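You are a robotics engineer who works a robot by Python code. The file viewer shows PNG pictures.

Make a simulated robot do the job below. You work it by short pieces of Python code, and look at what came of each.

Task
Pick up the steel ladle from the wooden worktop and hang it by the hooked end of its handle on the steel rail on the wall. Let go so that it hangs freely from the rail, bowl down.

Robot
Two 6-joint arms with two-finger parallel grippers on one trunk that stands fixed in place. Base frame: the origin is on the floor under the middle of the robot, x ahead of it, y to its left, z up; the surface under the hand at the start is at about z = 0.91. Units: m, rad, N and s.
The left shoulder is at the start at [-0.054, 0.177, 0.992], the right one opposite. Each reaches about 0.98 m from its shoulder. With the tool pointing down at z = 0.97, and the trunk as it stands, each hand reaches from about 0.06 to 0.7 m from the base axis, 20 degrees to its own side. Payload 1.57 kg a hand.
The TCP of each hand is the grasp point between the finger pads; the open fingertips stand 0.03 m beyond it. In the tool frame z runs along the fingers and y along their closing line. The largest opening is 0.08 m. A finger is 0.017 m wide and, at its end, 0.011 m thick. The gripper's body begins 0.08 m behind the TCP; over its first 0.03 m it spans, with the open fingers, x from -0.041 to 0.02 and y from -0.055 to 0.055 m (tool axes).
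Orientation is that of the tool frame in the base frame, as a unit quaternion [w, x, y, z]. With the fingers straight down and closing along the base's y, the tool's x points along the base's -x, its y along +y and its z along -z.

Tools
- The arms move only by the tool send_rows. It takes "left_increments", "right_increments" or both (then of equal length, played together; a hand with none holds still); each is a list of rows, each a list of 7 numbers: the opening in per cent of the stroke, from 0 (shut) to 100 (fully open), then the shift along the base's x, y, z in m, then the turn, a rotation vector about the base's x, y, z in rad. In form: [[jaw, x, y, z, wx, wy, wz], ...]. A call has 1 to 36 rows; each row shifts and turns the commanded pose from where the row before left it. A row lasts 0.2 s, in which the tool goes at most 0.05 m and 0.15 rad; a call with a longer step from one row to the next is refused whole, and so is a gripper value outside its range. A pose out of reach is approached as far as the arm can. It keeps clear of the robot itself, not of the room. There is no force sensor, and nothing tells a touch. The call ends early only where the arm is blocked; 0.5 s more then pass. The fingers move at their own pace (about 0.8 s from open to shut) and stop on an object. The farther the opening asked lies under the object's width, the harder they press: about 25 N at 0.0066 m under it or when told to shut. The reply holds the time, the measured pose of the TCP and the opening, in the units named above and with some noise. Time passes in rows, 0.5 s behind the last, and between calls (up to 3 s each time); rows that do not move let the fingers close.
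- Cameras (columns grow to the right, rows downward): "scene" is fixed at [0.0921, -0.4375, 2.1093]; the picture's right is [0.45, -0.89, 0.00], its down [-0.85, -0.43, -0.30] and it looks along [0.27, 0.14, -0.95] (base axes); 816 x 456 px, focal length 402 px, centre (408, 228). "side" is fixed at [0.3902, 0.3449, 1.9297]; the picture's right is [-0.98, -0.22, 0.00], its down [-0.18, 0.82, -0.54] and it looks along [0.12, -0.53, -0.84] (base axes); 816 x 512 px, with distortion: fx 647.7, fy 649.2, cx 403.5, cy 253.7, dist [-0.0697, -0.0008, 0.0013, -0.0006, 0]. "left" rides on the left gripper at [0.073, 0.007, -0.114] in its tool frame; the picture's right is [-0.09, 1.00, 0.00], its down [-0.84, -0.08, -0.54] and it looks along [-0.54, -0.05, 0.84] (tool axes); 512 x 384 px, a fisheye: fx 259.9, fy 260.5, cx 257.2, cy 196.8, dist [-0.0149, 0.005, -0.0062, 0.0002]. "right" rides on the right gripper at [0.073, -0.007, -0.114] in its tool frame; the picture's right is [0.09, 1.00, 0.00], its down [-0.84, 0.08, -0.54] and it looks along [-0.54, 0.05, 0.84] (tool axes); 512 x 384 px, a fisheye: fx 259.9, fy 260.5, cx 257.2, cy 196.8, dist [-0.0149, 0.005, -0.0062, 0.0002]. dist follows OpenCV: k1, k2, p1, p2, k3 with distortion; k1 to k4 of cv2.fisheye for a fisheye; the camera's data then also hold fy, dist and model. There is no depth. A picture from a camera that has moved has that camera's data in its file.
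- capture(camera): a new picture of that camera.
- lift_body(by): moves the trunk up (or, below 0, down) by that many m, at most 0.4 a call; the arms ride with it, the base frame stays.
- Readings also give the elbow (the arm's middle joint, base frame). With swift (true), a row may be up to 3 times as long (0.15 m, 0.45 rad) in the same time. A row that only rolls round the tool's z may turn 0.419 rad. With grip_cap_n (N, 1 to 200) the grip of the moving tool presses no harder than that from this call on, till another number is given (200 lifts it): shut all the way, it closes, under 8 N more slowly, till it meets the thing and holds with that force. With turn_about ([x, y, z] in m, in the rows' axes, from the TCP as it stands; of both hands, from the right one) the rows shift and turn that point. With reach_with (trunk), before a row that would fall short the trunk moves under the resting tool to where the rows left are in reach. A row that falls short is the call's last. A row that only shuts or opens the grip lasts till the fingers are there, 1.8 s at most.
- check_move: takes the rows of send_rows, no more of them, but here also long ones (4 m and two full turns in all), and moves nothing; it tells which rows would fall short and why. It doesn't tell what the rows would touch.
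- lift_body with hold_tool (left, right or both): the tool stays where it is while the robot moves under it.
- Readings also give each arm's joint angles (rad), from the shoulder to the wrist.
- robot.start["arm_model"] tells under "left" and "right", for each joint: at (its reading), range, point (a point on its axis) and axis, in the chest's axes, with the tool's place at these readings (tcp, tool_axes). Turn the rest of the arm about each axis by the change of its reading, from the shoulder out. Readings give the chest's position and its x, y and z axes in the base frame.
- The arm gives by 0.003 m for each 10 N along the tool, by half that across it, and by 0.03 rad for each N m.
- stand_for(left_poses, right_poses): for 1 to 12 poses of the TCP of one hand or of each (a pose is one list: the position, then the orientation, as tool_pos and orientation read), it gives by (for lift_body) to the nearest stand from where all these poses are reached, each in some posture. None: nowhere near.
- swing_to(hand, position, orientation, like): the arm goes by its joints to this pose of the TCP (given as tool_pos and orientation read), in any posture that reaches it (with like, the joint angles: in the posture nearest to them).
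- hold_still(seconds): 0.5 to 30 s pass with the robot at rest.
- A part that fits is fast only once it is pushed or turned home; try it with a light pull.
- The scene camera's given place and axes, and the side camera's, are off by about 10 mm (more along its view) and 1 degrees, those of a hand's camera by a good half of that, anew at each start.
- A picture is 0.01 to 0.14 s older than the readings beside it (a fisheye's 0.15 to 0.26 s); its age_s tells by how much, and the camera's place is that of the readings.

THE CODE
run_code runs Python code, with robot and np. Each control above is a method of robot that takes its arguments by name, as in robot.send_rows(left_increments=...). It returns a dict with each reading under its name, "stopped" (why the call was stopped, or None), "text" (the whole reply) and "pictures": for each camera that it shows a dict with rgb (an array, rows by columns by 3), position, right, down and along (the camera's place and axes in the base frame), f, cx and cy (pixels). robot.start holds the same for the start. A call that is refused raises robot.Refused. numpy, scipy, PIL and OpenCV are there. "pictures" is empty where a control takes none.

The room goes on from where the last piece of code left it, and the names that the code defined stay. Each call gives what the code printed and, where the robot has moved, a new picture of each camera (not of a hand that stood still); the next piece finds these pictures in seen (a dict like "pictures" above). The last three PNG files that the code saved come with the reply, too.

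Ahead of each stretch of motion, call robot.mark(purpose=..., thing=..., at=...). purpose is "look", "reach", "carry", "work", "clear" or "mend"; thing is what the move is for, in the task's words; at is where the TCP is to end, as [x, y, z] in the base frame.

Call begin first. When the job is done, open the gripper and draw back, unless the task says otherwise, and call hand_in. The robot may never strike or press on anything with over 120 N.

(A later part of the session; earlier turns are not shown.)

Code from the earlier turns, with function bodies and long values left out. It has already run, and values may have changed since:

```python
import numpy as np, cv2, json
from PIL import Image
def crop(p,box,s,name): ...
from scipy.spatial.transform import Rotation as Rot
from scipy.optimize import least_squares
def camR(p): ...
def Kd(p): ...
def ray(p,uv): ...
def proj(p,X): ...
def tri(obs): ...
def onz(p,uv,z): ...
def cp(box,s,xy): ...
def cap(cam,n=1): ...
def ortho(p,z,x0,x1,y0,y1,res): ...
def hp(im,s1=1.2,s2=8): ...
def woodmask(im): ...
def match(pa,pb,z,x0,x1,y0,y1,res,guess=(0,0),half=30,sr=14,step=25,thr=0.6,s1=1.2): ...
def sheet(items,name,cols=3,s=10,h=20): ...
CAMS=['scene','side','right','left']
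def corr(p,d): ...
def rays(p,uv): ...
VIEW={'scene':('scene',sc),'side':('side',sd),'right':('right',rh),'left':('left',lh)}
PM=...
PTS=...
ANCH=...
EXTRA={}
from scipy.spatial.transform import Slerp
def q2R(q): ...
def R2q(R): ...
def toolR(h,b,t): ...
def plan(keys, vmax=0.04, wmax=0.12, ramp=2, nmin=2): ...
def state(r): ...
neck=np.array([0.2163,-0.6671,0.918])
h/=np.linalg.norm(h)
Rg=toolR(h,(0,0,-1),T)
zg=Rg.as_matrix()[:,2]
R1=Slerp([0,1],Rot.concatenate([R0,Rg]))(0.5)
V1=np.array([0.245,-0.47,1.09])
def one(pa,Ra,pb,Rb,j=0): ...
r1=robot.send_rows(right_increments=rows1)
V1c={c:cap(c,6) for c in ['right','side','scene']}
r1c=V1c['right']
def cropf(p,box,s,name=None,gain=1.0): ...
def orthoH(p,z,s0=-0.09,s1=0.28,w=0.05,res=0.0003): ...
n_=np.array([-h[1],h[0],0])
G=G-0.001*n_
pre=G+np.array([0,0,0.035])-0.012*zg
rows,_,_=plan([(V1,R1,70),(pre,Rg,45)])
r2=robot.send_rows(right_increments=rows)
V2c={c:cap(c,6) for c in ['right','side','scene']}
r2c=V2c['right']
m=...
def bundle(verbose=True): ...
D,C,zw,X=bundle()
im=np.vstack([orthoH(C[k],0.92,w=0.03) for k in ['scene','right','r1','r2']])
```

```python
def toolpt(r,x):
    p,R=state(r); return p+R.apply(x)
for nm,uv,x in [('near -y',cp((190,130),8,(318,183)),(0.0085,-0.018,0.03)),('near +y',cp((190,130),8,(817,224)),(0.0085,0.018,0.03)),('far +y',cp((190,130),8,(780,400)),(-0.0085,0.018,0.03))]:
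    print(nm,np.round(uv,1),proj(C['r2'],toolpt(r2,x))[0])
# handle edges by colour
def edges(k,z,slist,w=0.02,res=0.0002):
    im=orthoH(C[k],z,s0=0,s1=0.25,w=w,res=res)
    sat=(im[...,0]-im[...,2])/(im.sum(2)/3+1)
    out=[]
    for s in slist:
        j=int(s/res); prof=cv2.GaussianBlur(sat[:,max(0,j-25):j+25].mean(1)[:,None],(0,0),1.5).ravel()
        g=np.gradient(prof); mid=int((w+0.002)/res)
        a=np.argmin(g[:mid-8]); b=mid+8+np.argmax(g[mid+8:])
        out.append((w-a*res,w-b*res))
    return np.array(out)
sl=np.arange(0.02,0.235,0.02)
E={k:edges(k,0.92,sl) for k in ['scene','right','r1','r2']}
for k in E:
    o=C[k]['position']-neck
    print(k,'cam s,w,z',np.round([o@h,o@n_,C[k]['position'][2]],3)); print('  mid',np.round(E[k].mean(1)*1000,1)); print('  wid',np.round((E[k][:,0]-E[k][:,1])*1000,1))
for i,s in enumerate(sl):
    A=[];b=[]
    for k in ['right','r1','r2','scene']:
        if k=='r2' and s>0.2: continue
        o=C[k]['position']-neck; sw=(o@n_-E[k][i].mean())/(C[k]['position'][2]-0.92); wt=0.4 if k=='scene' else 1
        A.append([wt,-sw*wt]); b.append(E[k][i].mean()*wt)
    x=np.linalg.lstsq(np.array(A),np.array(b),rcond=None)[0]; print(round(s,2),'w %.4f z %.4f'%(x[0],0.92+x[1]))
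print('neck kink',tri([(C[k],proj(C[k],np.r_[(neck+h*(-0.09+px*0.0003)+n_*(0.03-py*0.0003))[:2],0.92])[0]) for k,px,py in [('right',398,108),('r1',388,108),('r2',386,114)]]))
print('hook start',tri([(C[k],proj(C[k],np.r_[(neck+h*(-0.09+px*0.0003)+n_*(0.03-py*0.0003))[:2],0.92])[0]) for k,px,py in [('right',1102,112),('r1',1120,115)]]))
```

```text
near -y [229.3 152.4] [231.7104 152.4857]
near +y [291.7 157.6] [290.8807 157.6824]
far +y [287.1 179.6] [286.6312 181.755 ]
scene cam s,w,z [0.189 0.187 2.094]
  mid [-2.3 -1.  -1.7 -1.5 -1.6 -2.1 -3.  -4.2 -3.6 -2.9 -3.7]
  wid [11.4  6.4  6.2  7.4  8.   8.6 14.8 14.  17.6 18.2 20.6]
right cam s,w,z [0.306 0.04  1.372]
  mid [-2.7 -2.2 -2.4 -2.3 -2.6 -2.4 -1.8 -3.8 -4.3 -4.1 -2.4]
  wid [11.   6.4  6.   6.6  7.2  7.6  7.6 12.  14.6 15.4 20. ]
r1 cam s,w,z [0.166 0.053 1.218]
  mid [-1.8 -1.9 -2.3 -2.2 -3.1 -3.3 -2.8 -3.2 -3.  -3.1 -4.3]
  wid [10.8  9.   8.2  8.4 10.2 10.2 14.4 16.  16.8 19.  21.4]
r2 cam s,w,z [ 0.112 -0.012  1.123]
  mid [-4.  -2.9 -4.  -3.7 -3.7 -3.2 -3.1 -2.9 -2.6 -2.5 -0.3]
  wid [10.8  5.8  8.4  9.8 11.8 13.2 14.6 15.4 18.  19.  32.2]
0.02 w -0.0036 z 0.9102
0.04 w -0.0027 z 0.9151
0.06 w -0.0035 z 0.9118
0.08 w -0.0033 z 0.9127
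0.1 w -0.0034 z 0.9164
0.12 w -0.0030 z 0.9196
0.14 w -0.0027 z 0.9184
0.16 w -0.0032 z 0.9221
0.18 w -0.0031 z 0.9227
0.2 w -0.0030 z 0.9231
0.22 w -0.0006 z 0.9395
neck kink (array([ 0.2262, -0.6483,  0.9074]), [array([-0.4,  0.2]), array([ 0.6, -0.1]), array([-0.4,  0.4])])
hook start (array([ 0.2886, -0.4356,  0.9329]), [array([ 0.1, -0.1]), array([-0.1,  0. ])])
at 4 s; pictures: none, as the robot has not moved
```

```python
T=np.radians(20); Rg2=toolR(h,(0,0,-1),T); zg2=Rg2.as_matrix()[:,2]
H=neck+0.115*h-0.0028*n_; H[2]=0.9175
G2=H-0.0226*zg2
print(G2,'lowest corner',(G2+Rg2.apply([-0.0085,0,0.03]))[2])
robot.mark(purpose="reach",thing="steel ladle",at=[float(v) for v in G2])
p2,_=state(r2)
off=p2-pre; print('offset of reading from command',off)
Gc=G2-np.array([0,0,0.0005])
rows,_,_=plan([(pre,Rg,45),(Gc,Rg2,40)],vmax=0.025,wmax=0.09,ramp=2)
print(len(rows))
rows+=[[0,0,0,0,0,0,0]]
r3=robot.send_rows(right_increments=rows)
print(r3['text'])
V3c={c:cap(c,6) for c in ['right','side','scene']}
cropf(V3c['right'],(0,0,512,384),2,'a.png')
cropf(V3c['right'],(200,120,320,240),8,'b.png')
```

```text
[ 0.2545 -0.5504  0.9387] lowest corner 0.9076391033879161
offset of reading from command [0.0003 0.0009 0.0008]
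4
clock: 6.3
left_tool_pos: [0.3485, 0.0047, 1.2855]
left_orientation: [0.001, -0.001, 1.0, 0.0]
left_opening: 0.08
left_joint angles: [-0.485, 0.14, 0.0, 0.777, -0.066, 1.445, 0.489]
left_elbow: [0.0358, 0.1527, 1.3236]
right_tool_pos: [0.2521, -0.5495, 0.9411]
right_orientation: [-0.142, -0.588, 0.789, -0.106]
right_opening: 0.0135
right_joint angles: [0.777, 0.127, 0.0, 2.032, -0.222, 1.312, -2.004]
right_elbow: [0.0243, -0.206, 1.3243]
right joints allow a turn about the tool's z of: [4.887, -0.873]
trunk travel left (down, up): [-0.275, 0.053]
chest position: [-0.0847, 0.0006, 0.9966]
chest axes: [[0.99, -0.0001, -0.1413], [0.0, 1.0, -0.0006], [0.1413, 0.0006, 0.99]]
at 6 s; pictures: scene, right, side, a.png, b.png
```

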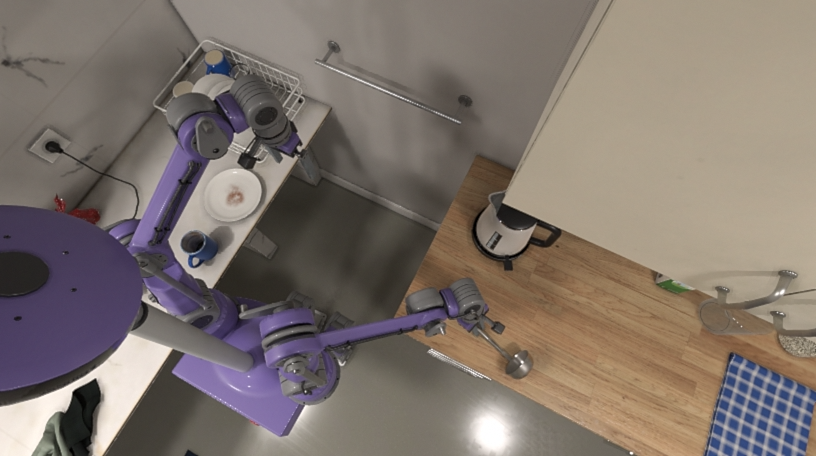

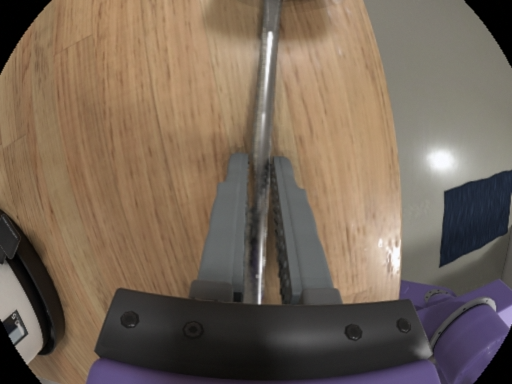

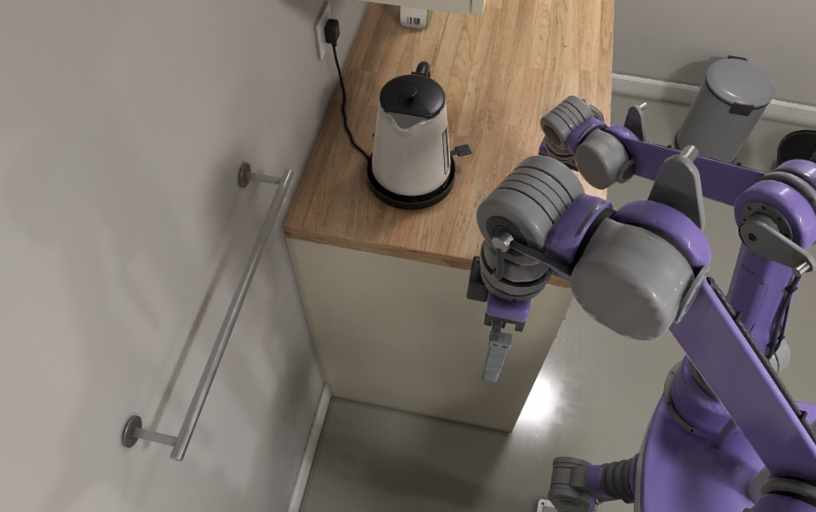

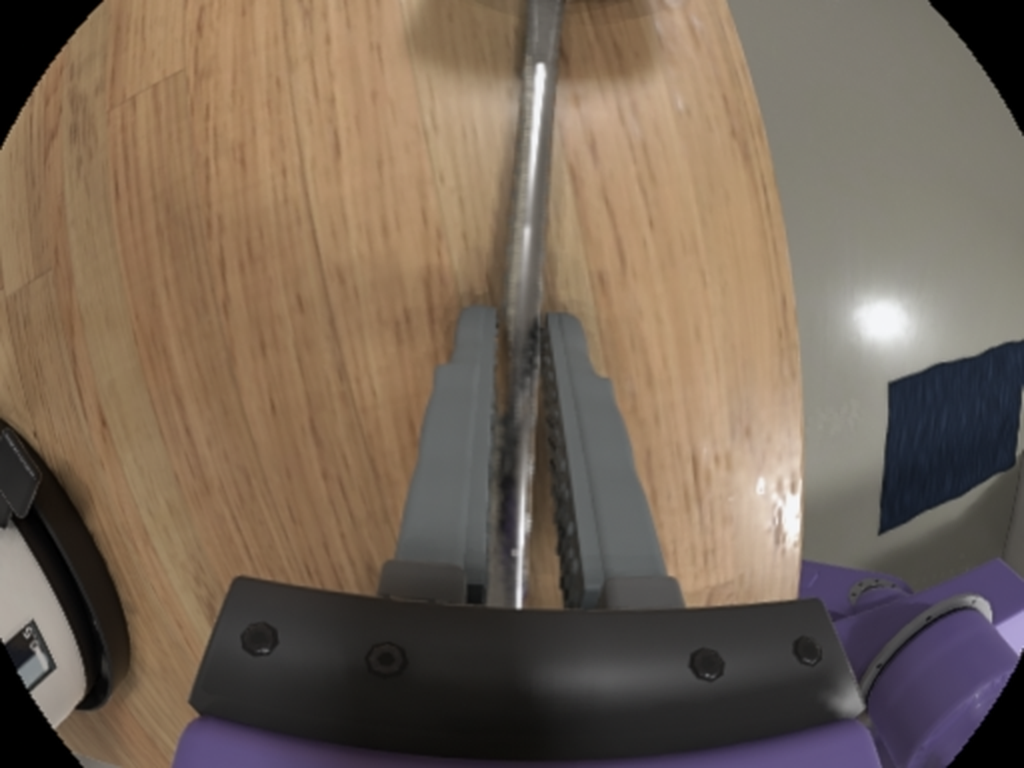

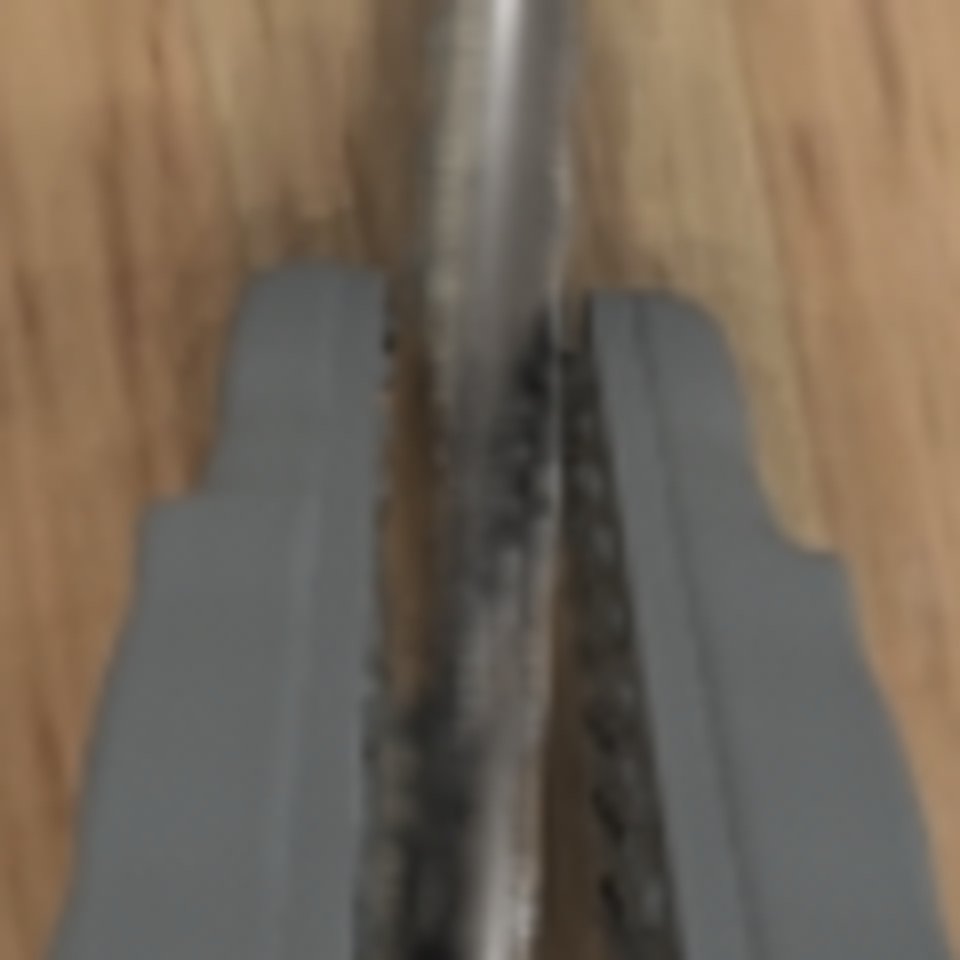

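```python
r3b=robot.hold_still(seconds=0.5)
print(r3b['text'])
r3c=cap('right',6)
cropf(r3c,(225,135,295,215),14,'b.png',gain=1.5)
VIEW['r3']=('right',r3c)
c3=corr(r3c,D['right'])
m=match(C['r2'],c3,zw,0.1,0.6,-0.85,-0.35,0.0008,(0,0),half=20,sr=10,step=20,thr=0.85)
print(len(m)); print(np.round(np.array([x[2:] for x in m])[::12],2))
C['r3']=c3
im=np.vstack([orthoH(C[k],0.919,s0=0.0,s1=0.2,w=0.025,res=0.00016) for k in ['r1','r2','r3']])
Image.fromarray(np.clip(im*1.2,0,255).astype(np.uint8)).save('a.png')
```

```text
clock: 6.8
left_tool_pos: [0.3484, 0.0048, 1.2856]
left_orientation: [0.001, -0.001, 1.0, 0.0]
left_opening: 0.08
left_joint angles: [-0.485, 0.14, 0.0, 0.777, -0.066, 1.445, 0.489]
left_elbow: [0.0358, 0.1527, 1.3236]
right_tool_pos: [0.2521, -0.5495, 0.9411]
right_orientation: [-0.142, -0.588, 0.789, -0.106]
right_opening: 0.0135
right_joint angles: [0.777, 0.127, 0.0, 2.032, -0.222, 1.312, -2.004]
right_elbow: [0.0243, -0.206, 1.3243]
trunk travel left (down, up): [-0.275, 0.053]
chest position: [-0.0838, -0.0002, 0.9972]
chest axes: [[0.99, -0.0001, -0.1413], [0.0, 1.0, -0.0006], [0.1413, 0.0006, 0.99]]
100
[[  0.9  180.   320.     0.6   -2.28]
 [  0.96 220.   240.     0.82  -2.53]
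 [  0.96 240.   240.     0.78  -2.75]
 [  0.93 260.   240.     0.93  -2.83]
 [  0.94 280.   240.     0.99  -2.83]
 [  0.97 300.   240.     1.13  -2.89]
 [  0.99 320.   300.     1.03  -2.69]
 [  0.99 340.   400.     1.11  -2.38]
 [  0.89 420.   380.     1.37  -4.79]]
at 7 s; pictures: scene, side, b.png, a.png
```

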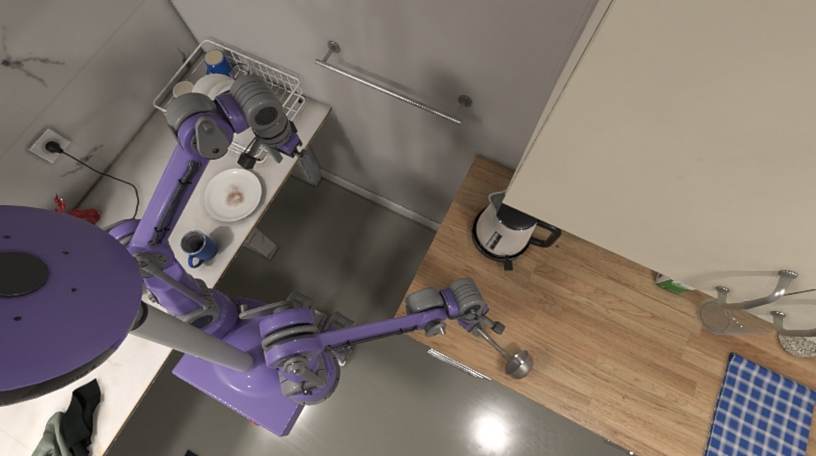

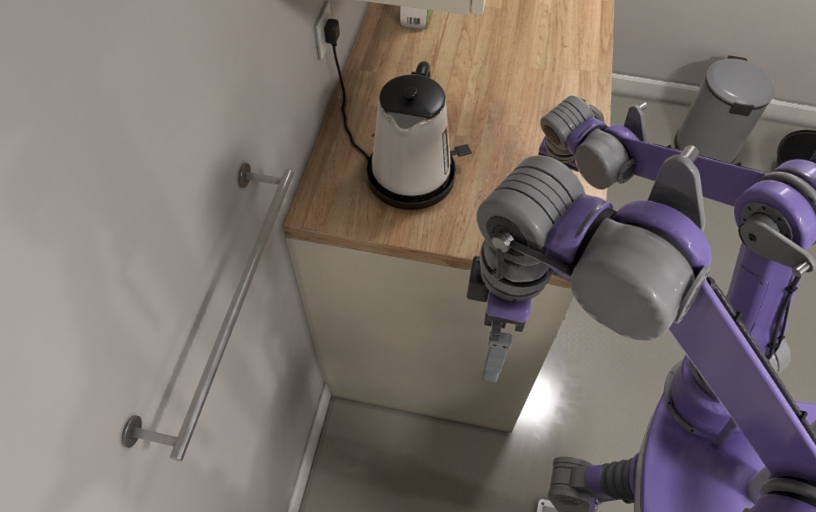

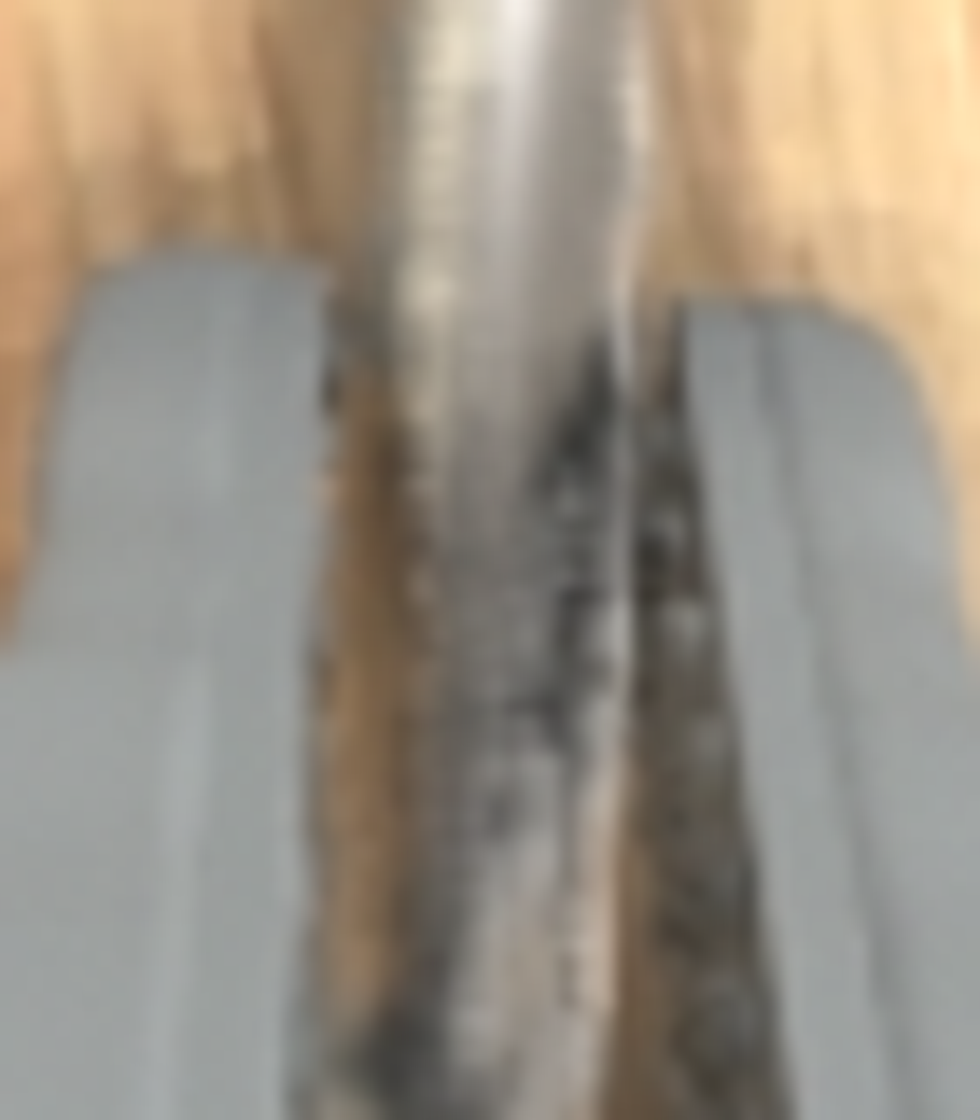

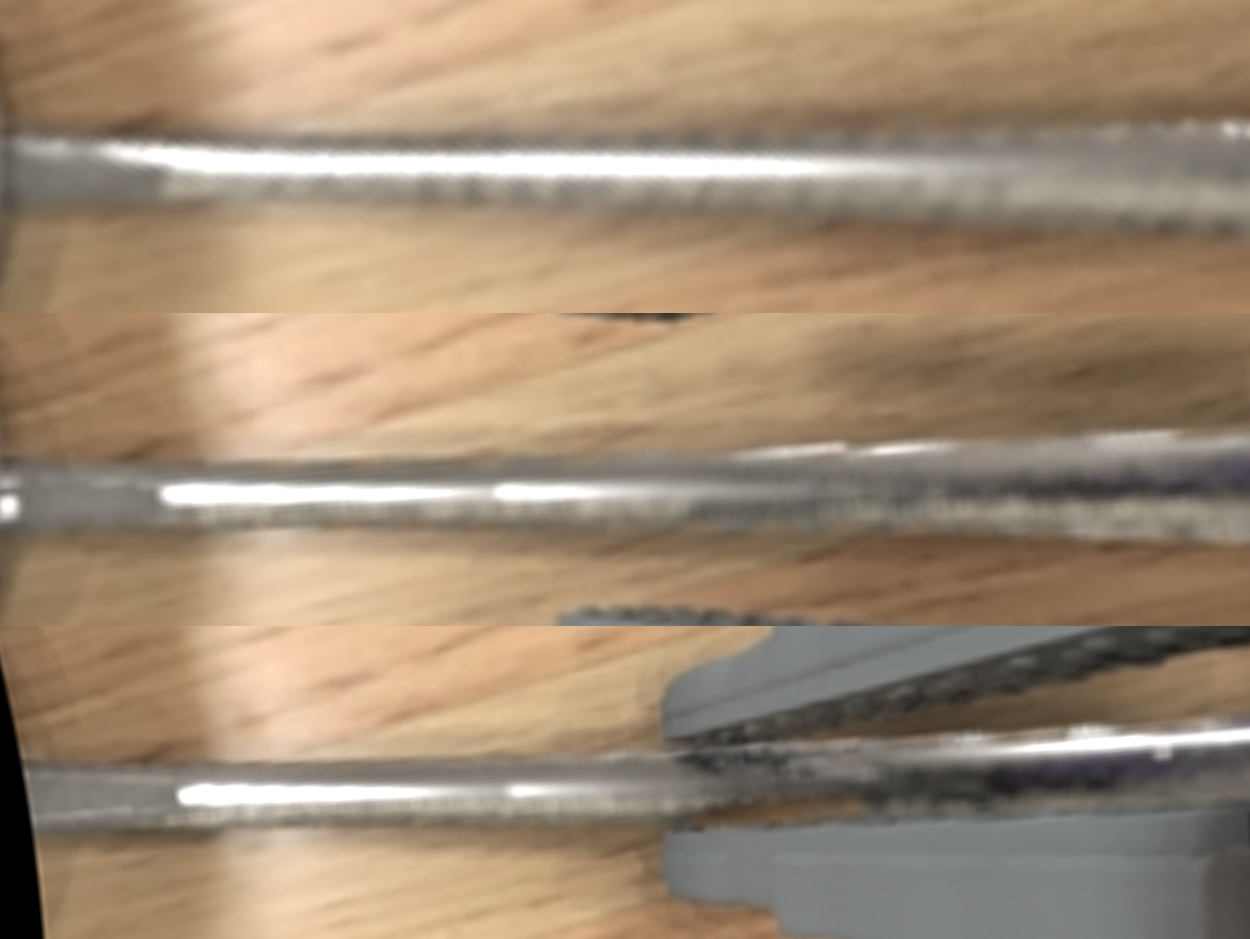

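```python
L1=Gc+np.array([0.004,0.015,0.085])
robot.mark(purpose="carry",thing="steel ladle",at=[0.665,-0.16,1.03])
rows,_,_=plan([(Gc,Rg2,0),(Gc+[0,0,0.03],Rg2,0),(L1,Rg2,0)],vmax=0.03,ramp=2)
print(len(rows))
r4=robot.send_rows(right_increments=rows)
print(r4['text'],L1)
V4c={c:cap(c,6) for c in ['right','side','scene','left']}
a=np.hstack([np.array(cropf(r3c,(190,0,330,310),4)),np.array(cropf(V4c['right'],(190,0,330,310),4))])
Image.fromarray(a).save('a.png')
cropf(V4c['left'],(0,50,120,150),8,'b.png')
cropf(V4c['scene'],(420,260,560,400),7,'c.png')
```

```text
5
clock: 8.3
left_tool_pos: [0.3502, 0.0037, 1.2866]
left_orientation: [0.001, -0.001, 1.0, 0.0]
left_opening: 0.08
left_joint angles: [-0.485, 0.14, 0.0, 0.777, -0.066, 1.445, 0.489]
left_elbow: [0.0358, 0.1527, 1.3236]
right_tool_pos: [0.2579, -0.5349, 1.0232]
right_orientation: [-0.14, -0.588, 0.79, -0.103]
right_opening: 0.0136
right_joint angles: [0.768, 0.003, 0.0, 1.759, -0.218, 1.314, -1.997]
right_elbow: [-0.0058, -0.1778, 1.329]
right joints allow a turn about the tool's z of: [4.887, -0.873]
trunk travel left (down, up): [-0.275, 0.053]
chest position: [-0.0838, -0.0, 0.9974]
chest axes: [[0.9899, 0.0, -0.142], [0.0, 1.0, 0.0002], [0.142, -0.0002, 0.9899]] [ 0.2585 -0.5354  1.0232]
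at 8 s; pictures: scene, right, side, a.png, b.png, c.png
```

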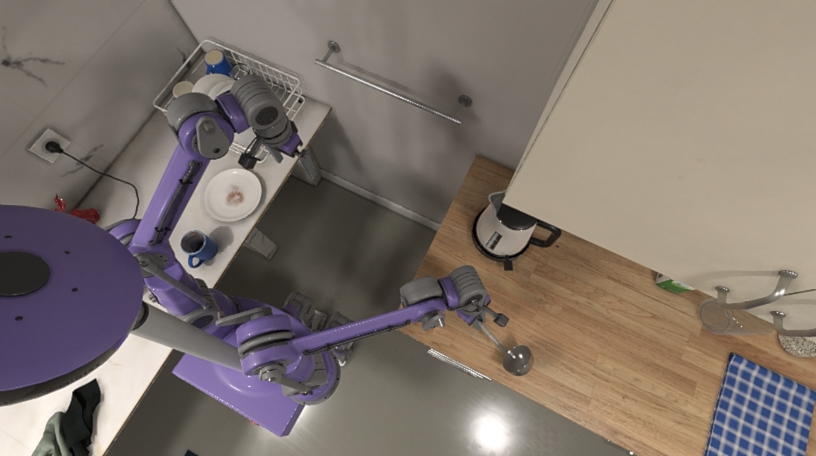

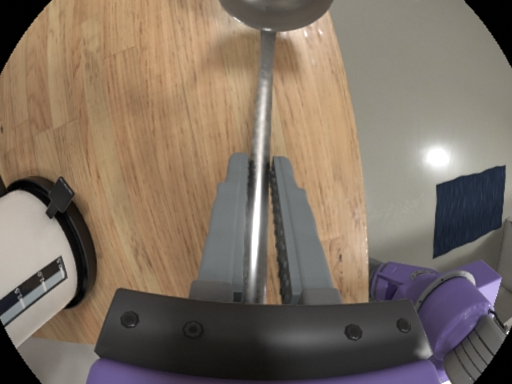

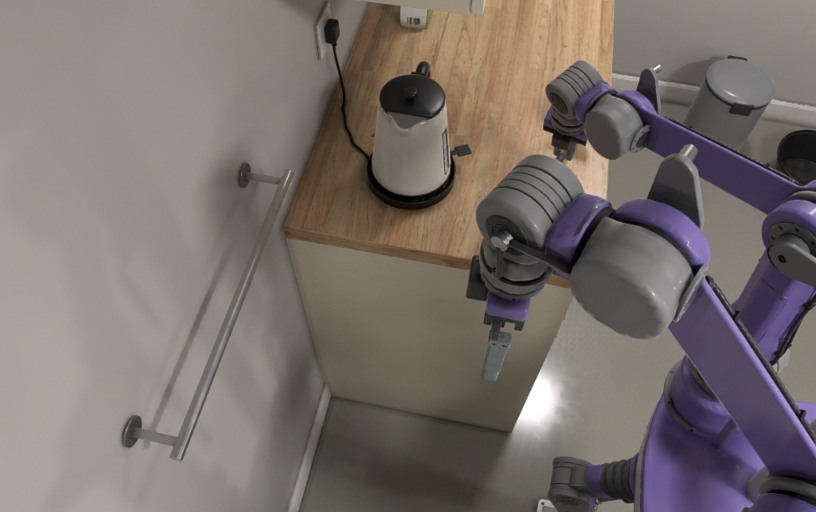

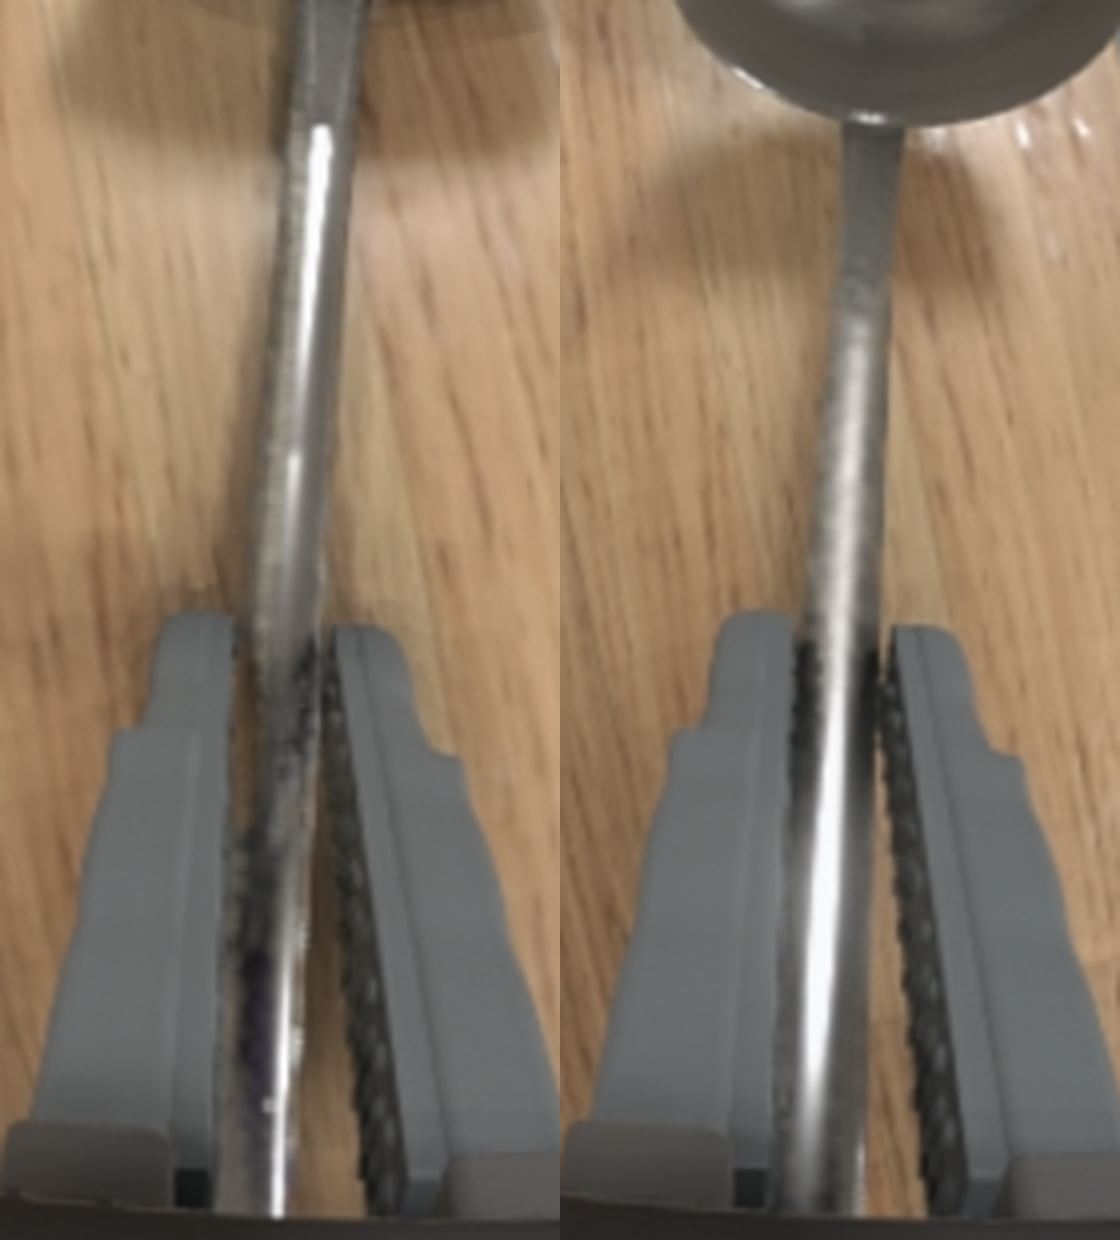

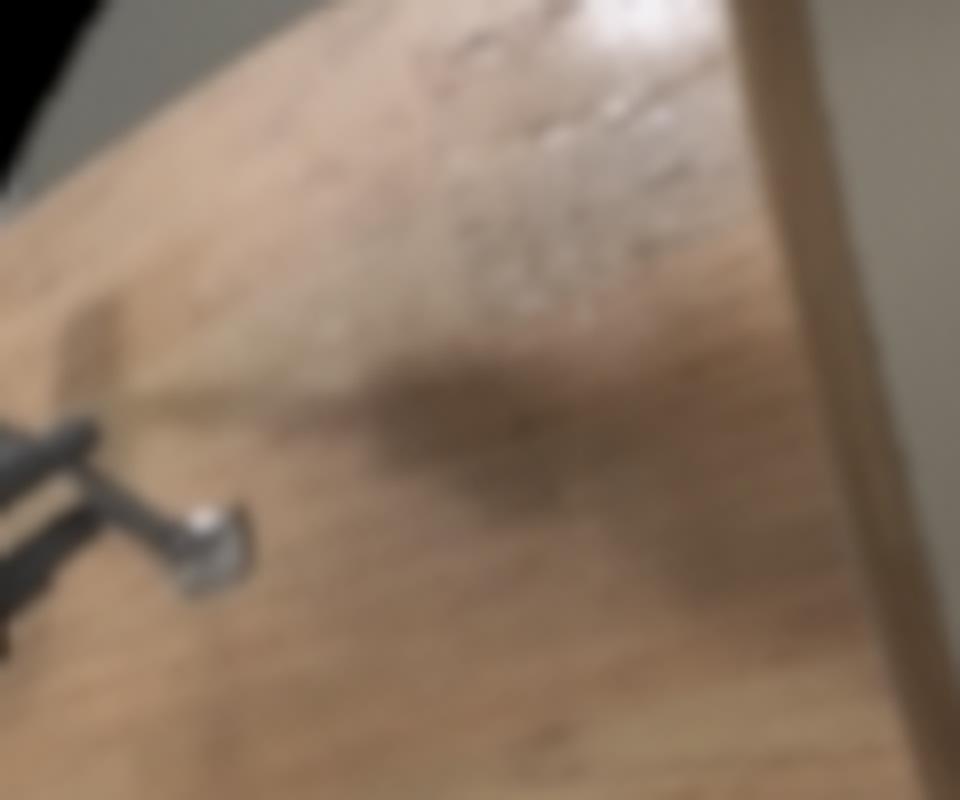

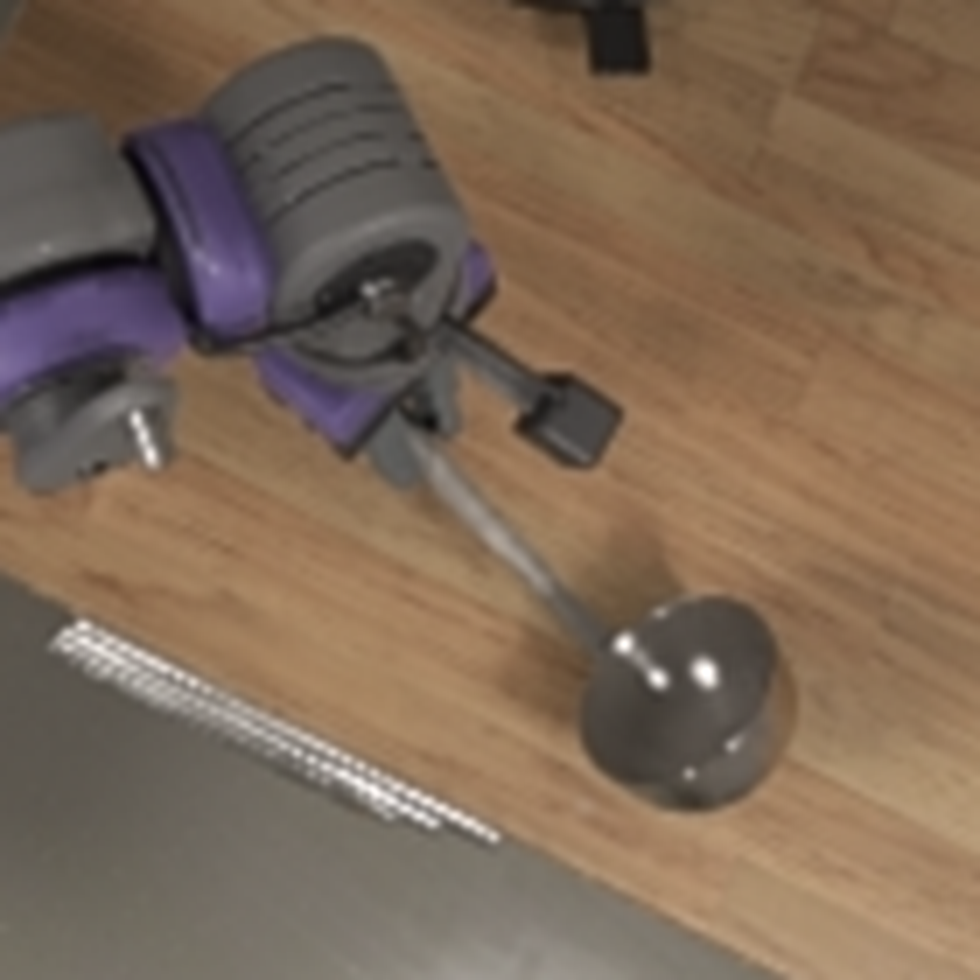

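```python
def intool(p,r,uv,cam='right',y=0.0):
    c=corr(p,D[cam]); o,v=ray(c,uv); P_,R_=state(r); o=R_.inv().apply(o-P_); v=R_.inv().apply(v); return o,v
p3,R3=state(r3b); p4,R4=state(r4)
# ladle marks in tool frame at the grasp
def Lpt(s,z): q=neck+s*h-0.003*n_; q[2]=z; return q
marks={'rim':Lpt(0.001,0.918),'kink':Lpt(0.028,0.911),'mid':Lpt(0.115,0.9195),'hookstart':Lpt(0.241,0.934),'end':Lpt(0.255,0.922)}
MT={k:R3.inv().apply(v-p3) for k,v in marks.items()}
print(MT)
piv=MT['mid']
c4=corr(V4c['right'],D['right']); l4=corr(V4c['left'],D['left']); s4=C['scene']
for ang in [0,15,20,25,30,35,40]:
    Rr=Rot.from_rotvec([0,-np.radians(ang),0])
    W={k:p4+R4.apply(piv+Rr.apply(v-piv)) for k,v in MT.items()}
    bc=p4+R4.apply(piv+Rr.apply(R3.inv().apply(Lpt(-0.018,0.951)-p3)-piv))
    print(ang,'rim',proj(c4,W['rim'])[0].round(1),'kink',proj(c4,W['kink'])[0].round(1),'end in left',proj(l4,W['end'])[0].round(1),'rim in scene',proj(s4,W['rim'])[0].round(1),'bowl centre z %.3f'%bc[2])
print('seen: rim',cp((190,0),4,(872-560,124)),'end in left',cp((0,50),8,(208,555)),'rim in scene',cp((420,260),7,(600,650)))
print('bowl centre',tri([(C['scene'],proj(C['scene'],np.r_[(neck+h*(-0.09+250*0.0003)+n_*(0.03-130*0.0003))[:2],0.92])[0]),(C['side'],cp((520,80),7,(449,310))),(C['right'],cp((40,0),6,(233,167)))]))
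```

```text
{'rim': array([ 0.1062, -0.0023,  0.0642]), 'kink': array([ 0.0785, -0.0024,  0.0613]), 'mid': array([-0.0001, -0.0027,  0.023 ]), 'hookstart': array([-0.1131, -0.0032, -0.0345]), 'end': array([-0.1304, -0.0033, -0.0282])}
0 rim [275.7  -2.8] kink [271.3  35.5] end in left [ 44.  112.7] rim in scene [512.3 353.2] bowl centre z 1.032
15 rim [271.   20.4] kink [267.8  53. ] end in left [ 30.6 118.6] rim in scene [508.4 352.2] bowl centre z 0.997
20 rim [269.6  28.7] kink [266.6  59.4] end in left [ 25.6 120.6] rim in scene [506.7 351.4] bowl centre z 0.985
25 rim [268.2  37.2] kink [265.5  66.2] end in left [ 20.3 122.6] rim in scene [504.8 350.4] bowl centre z 0.973
30 rim [266.8  45.8] kink [264.5  73.2] end in left [ 14.8 124.6] rim in scene [502.7 349.2] bowl centre z 0.961
35 rim [265.5  54.6] kink [263.4  80.4] end in left [  9.3 126.5] rim in scene [500.5 347.9] bowl centre z 0.950
40 rim [264.3  63.6] kink [262.4  87.7] end in left [  3.8 128.3] rim in scene [498.2 346.4] bowl centre z 0.939
seen: rim (267.625, 30.625) end in left (25.5625, 118.9375) rim in scene (505.2857142857143, 352.42857142857144)
bowl centre (array([ 0.2158, -0.6761,  0.9561]), [array([-0.2,  0.3]), array([-0.2, -0.4]), array([0.2, 0.1])])
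at 8 s; pictures: none, as the robot has not moved
```

```python
sag=np.radians(21); Rr=Rot.from_rotvec([0,-sag,0])
MT['bowl']=R3.inv().apply(Lpt(-0.012,0.954)-p3)
MT4={k:piv+Rr.apply(v-piv) for k,v in MT.items()}
u_=MT4['hookstart']-MT4['kink']; u_/=np.linalg.norm(u_); teff=np.arctan2(-u_[2],-u_[0]); print('tilt in hand',np.degrees(teff))
lean=np.radians(9)
Rh=toolR((-np.sin(lean),0,np.cos(lean)),(1,0,0),teff); print(Rh.as_matrix())
Rm=Slerp([0,1],Rot.concatenate([Rg2,Rh]))
A1=np.array([0.575,-0.17,1.085])
keys=[(L1,Rg2,0),(np.array([0.285,-0.44,1.11]),Rm(0.35),0),(np.array([0.385,-0.27,1.13]),Rm(0.75),0),(A1,Rh,0)]
rowsC,pp,rr=plan(keys,vmax=0.036,wmax=0.11,ramp=3)
print(len(rowsC))
for p,R in zip(pp,rr):
    b=p+R.apply(MT4['bowl']); e=p+R.apply(MT4['end']); w=p-0.22*R.as_matrix()[:,2]
    print(p.round(3),'bowl',b.round(3),'hook',e.round(3),'wrist',w.round(3),'kettle gap %.3f'%(np.hypot(b[0]-.543,b[1]+.496)-.09-.045))
print(robot.check_move(right_increments=rowsC+[[0,0.11,0,0,0,0,0],[0,0,0,-0.06,0,0,0]])['text'])
```

```text
tilt in hand 47.57989715144249
[[-0.6236 -0.      0.7817]
 [ 0.      1.      0.    ]
 [-0.7817  0.     -0.6236]]
21
[ 0.259 -0.535  1.023] bowl [ 0.221 -0.669  0.987] hook [ 0.297 -0.42   1.055] wrist [ 0.28  -0.463  1.23 ] kettle gap 0.231
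[ 0.259 -0.532  1.029] bowl [ 0.219 -0.664  0.99 ] hook [ 0.298 -0.418  1.063] wrist [ 0.278 -0.463  1.237] kettle gap 0.230
[ 0.259 -0.525  1.039] bowl [ 0.216 -0.655  0.996] hook [ 0.302 -0.413  1.077] wrist [ 0.274 -0.462  1.249] kettle gap 0.228
[ 0.261 -0.514  1.055] bowl [ 0.214 -0.64   1.005] hook [ 0.307 -0.406  1.099] wrist [ 0.268 -0.459  1.268] kettle gap 0.224
[ 0.265 -0.498  1.073] bowl [ 0.213 -0.617  1.014] hook [ 0.316 -0.395  1.127] wrist [ 0.261 -0.454  1.289] kettle gap 0.216
[ 0.271 -0.48   1.09 ] bowl [ 0.215 -0.592  1.021] hook [ 0.324 -0.384  1.151] wrist [ 0.255 -0.446  1.306] kettle gap 0.207
[ 0.278 -0.461  1.102] bowl [ 0.219 -0.565  1.024] hook [ 0.333 -0.372  1.172] wrist [ 0.249 -0.436  1.319] kettle gap 0.196
[ 0.285 -0.44   1.11 ] bowl [ 0.225 -0.537  1.023] hook [ 0.341 -0.359  1.188] wrist [ 0.243 -0.424  1.325] kettle gap 0.185
[ 0.294 -0.417  1.115] bowl [ 0.234 -0.504  1.019] hook [ 0.35  -0.343  1.201] wrist [ 0.239 -0.408  1.328] kettle gap 0.174
[ 0.306 -0.389  1.12 ] bowl [ 0.247 -0.467  1.015] hook [ 0.361 -0.324  1.213] wrist [ 0.237 -0.387  1.329] kettle gap 0.162
[ 0.322 -0.359  1.124] bowl [ 0.265 -0.428  1.012] hook [ 0.374 -0.303  1.223] wrist [ 0.238 -0.362  1.327] kettle gap 0.151
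[ 0.339 -0.329  1.127] bowl [ 0.286 -0.388  1.008] hook [ 0.388 -0.282  1.232] wrist [ 0.242 -0.336  1.324] kettle gap 0.144
[ 0.358 -0.301  1.129] bowl [ 0.309 -0.35   1.004] hook [ 0.403 -0.262  1.24 ] wrist [ 0.247 -0.31   1.319] kettle gap 0.140
[ 0.379 -0.276  1.13 ] bowl [ 0.335 -0.316  1.   ] hook [ 0.418 -0.246  1.245] wrist [ 0.255 -0.286  1.311] kettle gap 0.140
[ 0.404 -0.253  1.129] bowl [ 0.366 -0.285  0.995] hook [ 0.439 -0.23   1.248] wrist [ 0.269 -0.263  1.303] kettle gap 0.140
[ 0.433 -0.233  1.125] bowl [ 0.4   -0.258  0.988] hook [ 0.463 -0.216  1.246] wrist [ 0.289 -0.242  1.291] kettle gap 0.143
[ 0.463 -0.215  1.118] bowl [ 0.435 -0.234  0.979] hook [ 0.488 -0.203  1.241] wrist [ 0.312 -0.223  1.278] kettle gap 0.148
[ 0.494 -0.199  1.11 ] bowl [ 0.471 -0.214  0.969] hook [ 0.515 -0.192  1.234] wrist [ 0.337 -0.205  1.263] kettle gap 0.156
[ 0.526 -0.186  1.1  ] bowl [ 0.508 -0.195  0.959] hook [ 0.542 -0.183  1.225] wrist [ 0.362 -0.19   1.247] kettle gap 0.168
[ 0.55  -0.178  1.093] bowl [ 0.536 -0.183  0.95 ] hook [ 0.563 -0.178  1.218] wrist [ 0.382 -0.18   1.235] kettle gap 0.178
[ 0.567 -0.172  1.088] bowl [ 0.555 -0.176  0.945] hook [ 0.577 -0.175  1.213] wrist [ 0.396 -0.173  1.226] kettle gap 0.185
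[ 0.575 -0.17   1.085] bowl [ 0.565 -0.172  0.942] hook [ 0.584 -0.173  1.21 ] wrist [ 0.403 -0.17   1.222] kettle gap 0.189
every row is in reach
at 8 s; pictures: scene, side
```

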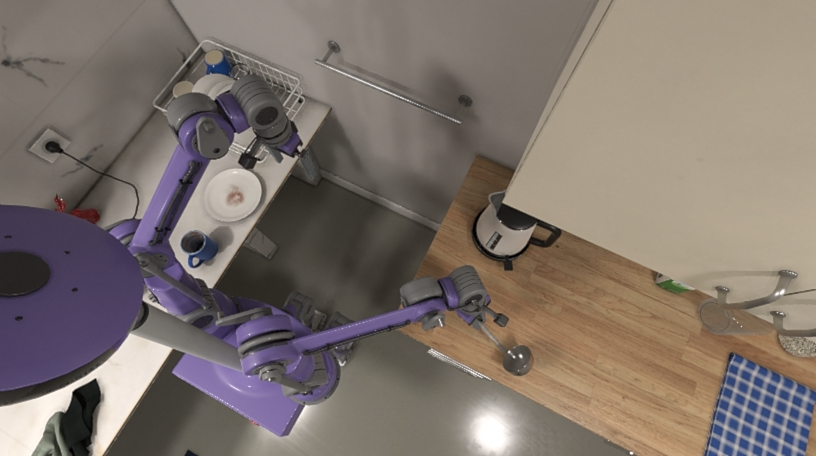

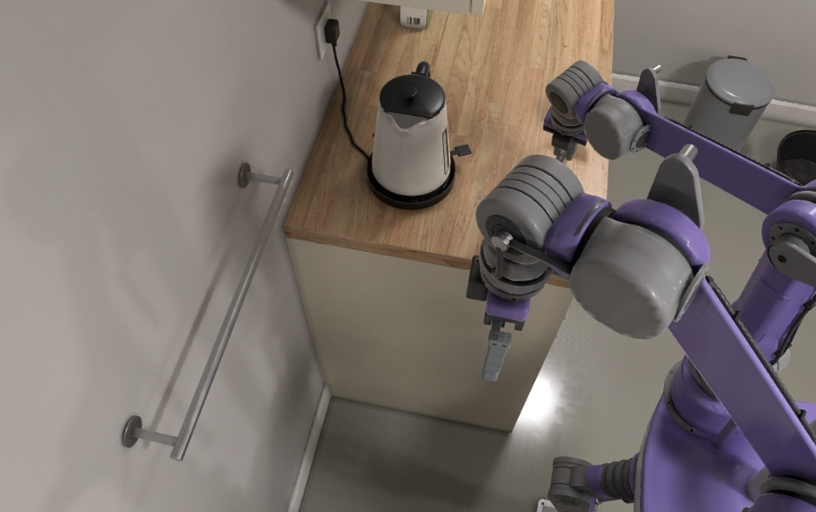

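```python
A1=np.array([0.575,-0.17,1.078])
keys[-1]=(A1,Rh,0)
rowsC,pp,rr=plan(keys,vmax=0.036,wmax=0.11,ramp=3)
robot.mark(purpose="carry",thing="steel ladle",at=[0.68,-0.17,1.04])
r5=robot.send_rows(right_increments=rowsC)
print(r5['text'],R2q(Rh))
V5c={c:cap(c,8) for c in ['right','side','scene','left']}
cropf(V5c['side'],(230,130,430,330),6,'a.png')
cropf(V5c['right'],(0,0,512,384),2,'b.png')
cropf(V5c['scene'],(360,80,480,200),9,'c.png')
```

```text
clock: 13.0
left_tool_pos: [0.3501, 0.0038, 1.2866]
left_orientation: [0.001, -0.001, 1.0, 0.0]
left_opening: 0.08
left_joint angles: [-0.485, 0.14, 0.0, 0.777, -0.066, 1.445, 0.489]
left_elbow: [0.0358, 0.1527, 1.3236]
right_tool_pos: [0.5758, -0.1689, 1.0777]
right_orientation: [0.434, 0.0, 0.901, -0.002]
right_opening: 0.0136
right_joint angles: [-0.019, 0.03, 0.0, 1.756, -0.042, 0.531, 0.044]
right_elbow: [0.0057, -0.1757, 1.3334]
right joints allow a turn about the tool's z of: [2.967, -2.967]
trunk travel left (down, up): [-0.275, 0.053]
chest position: [-0.0839, 0.0001, 0.9974]
chest axes: [[0.9899, 0.0, -0.1419], [0.0, 1.0, 0.0001], [0.1419, -0.0001, 0.9899]] [0.4338171542593163, -0.0, 0.9010009304492136, 0.0]
at 13 s; pictures: scene, right, side, a.png, b.png, c.png
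```

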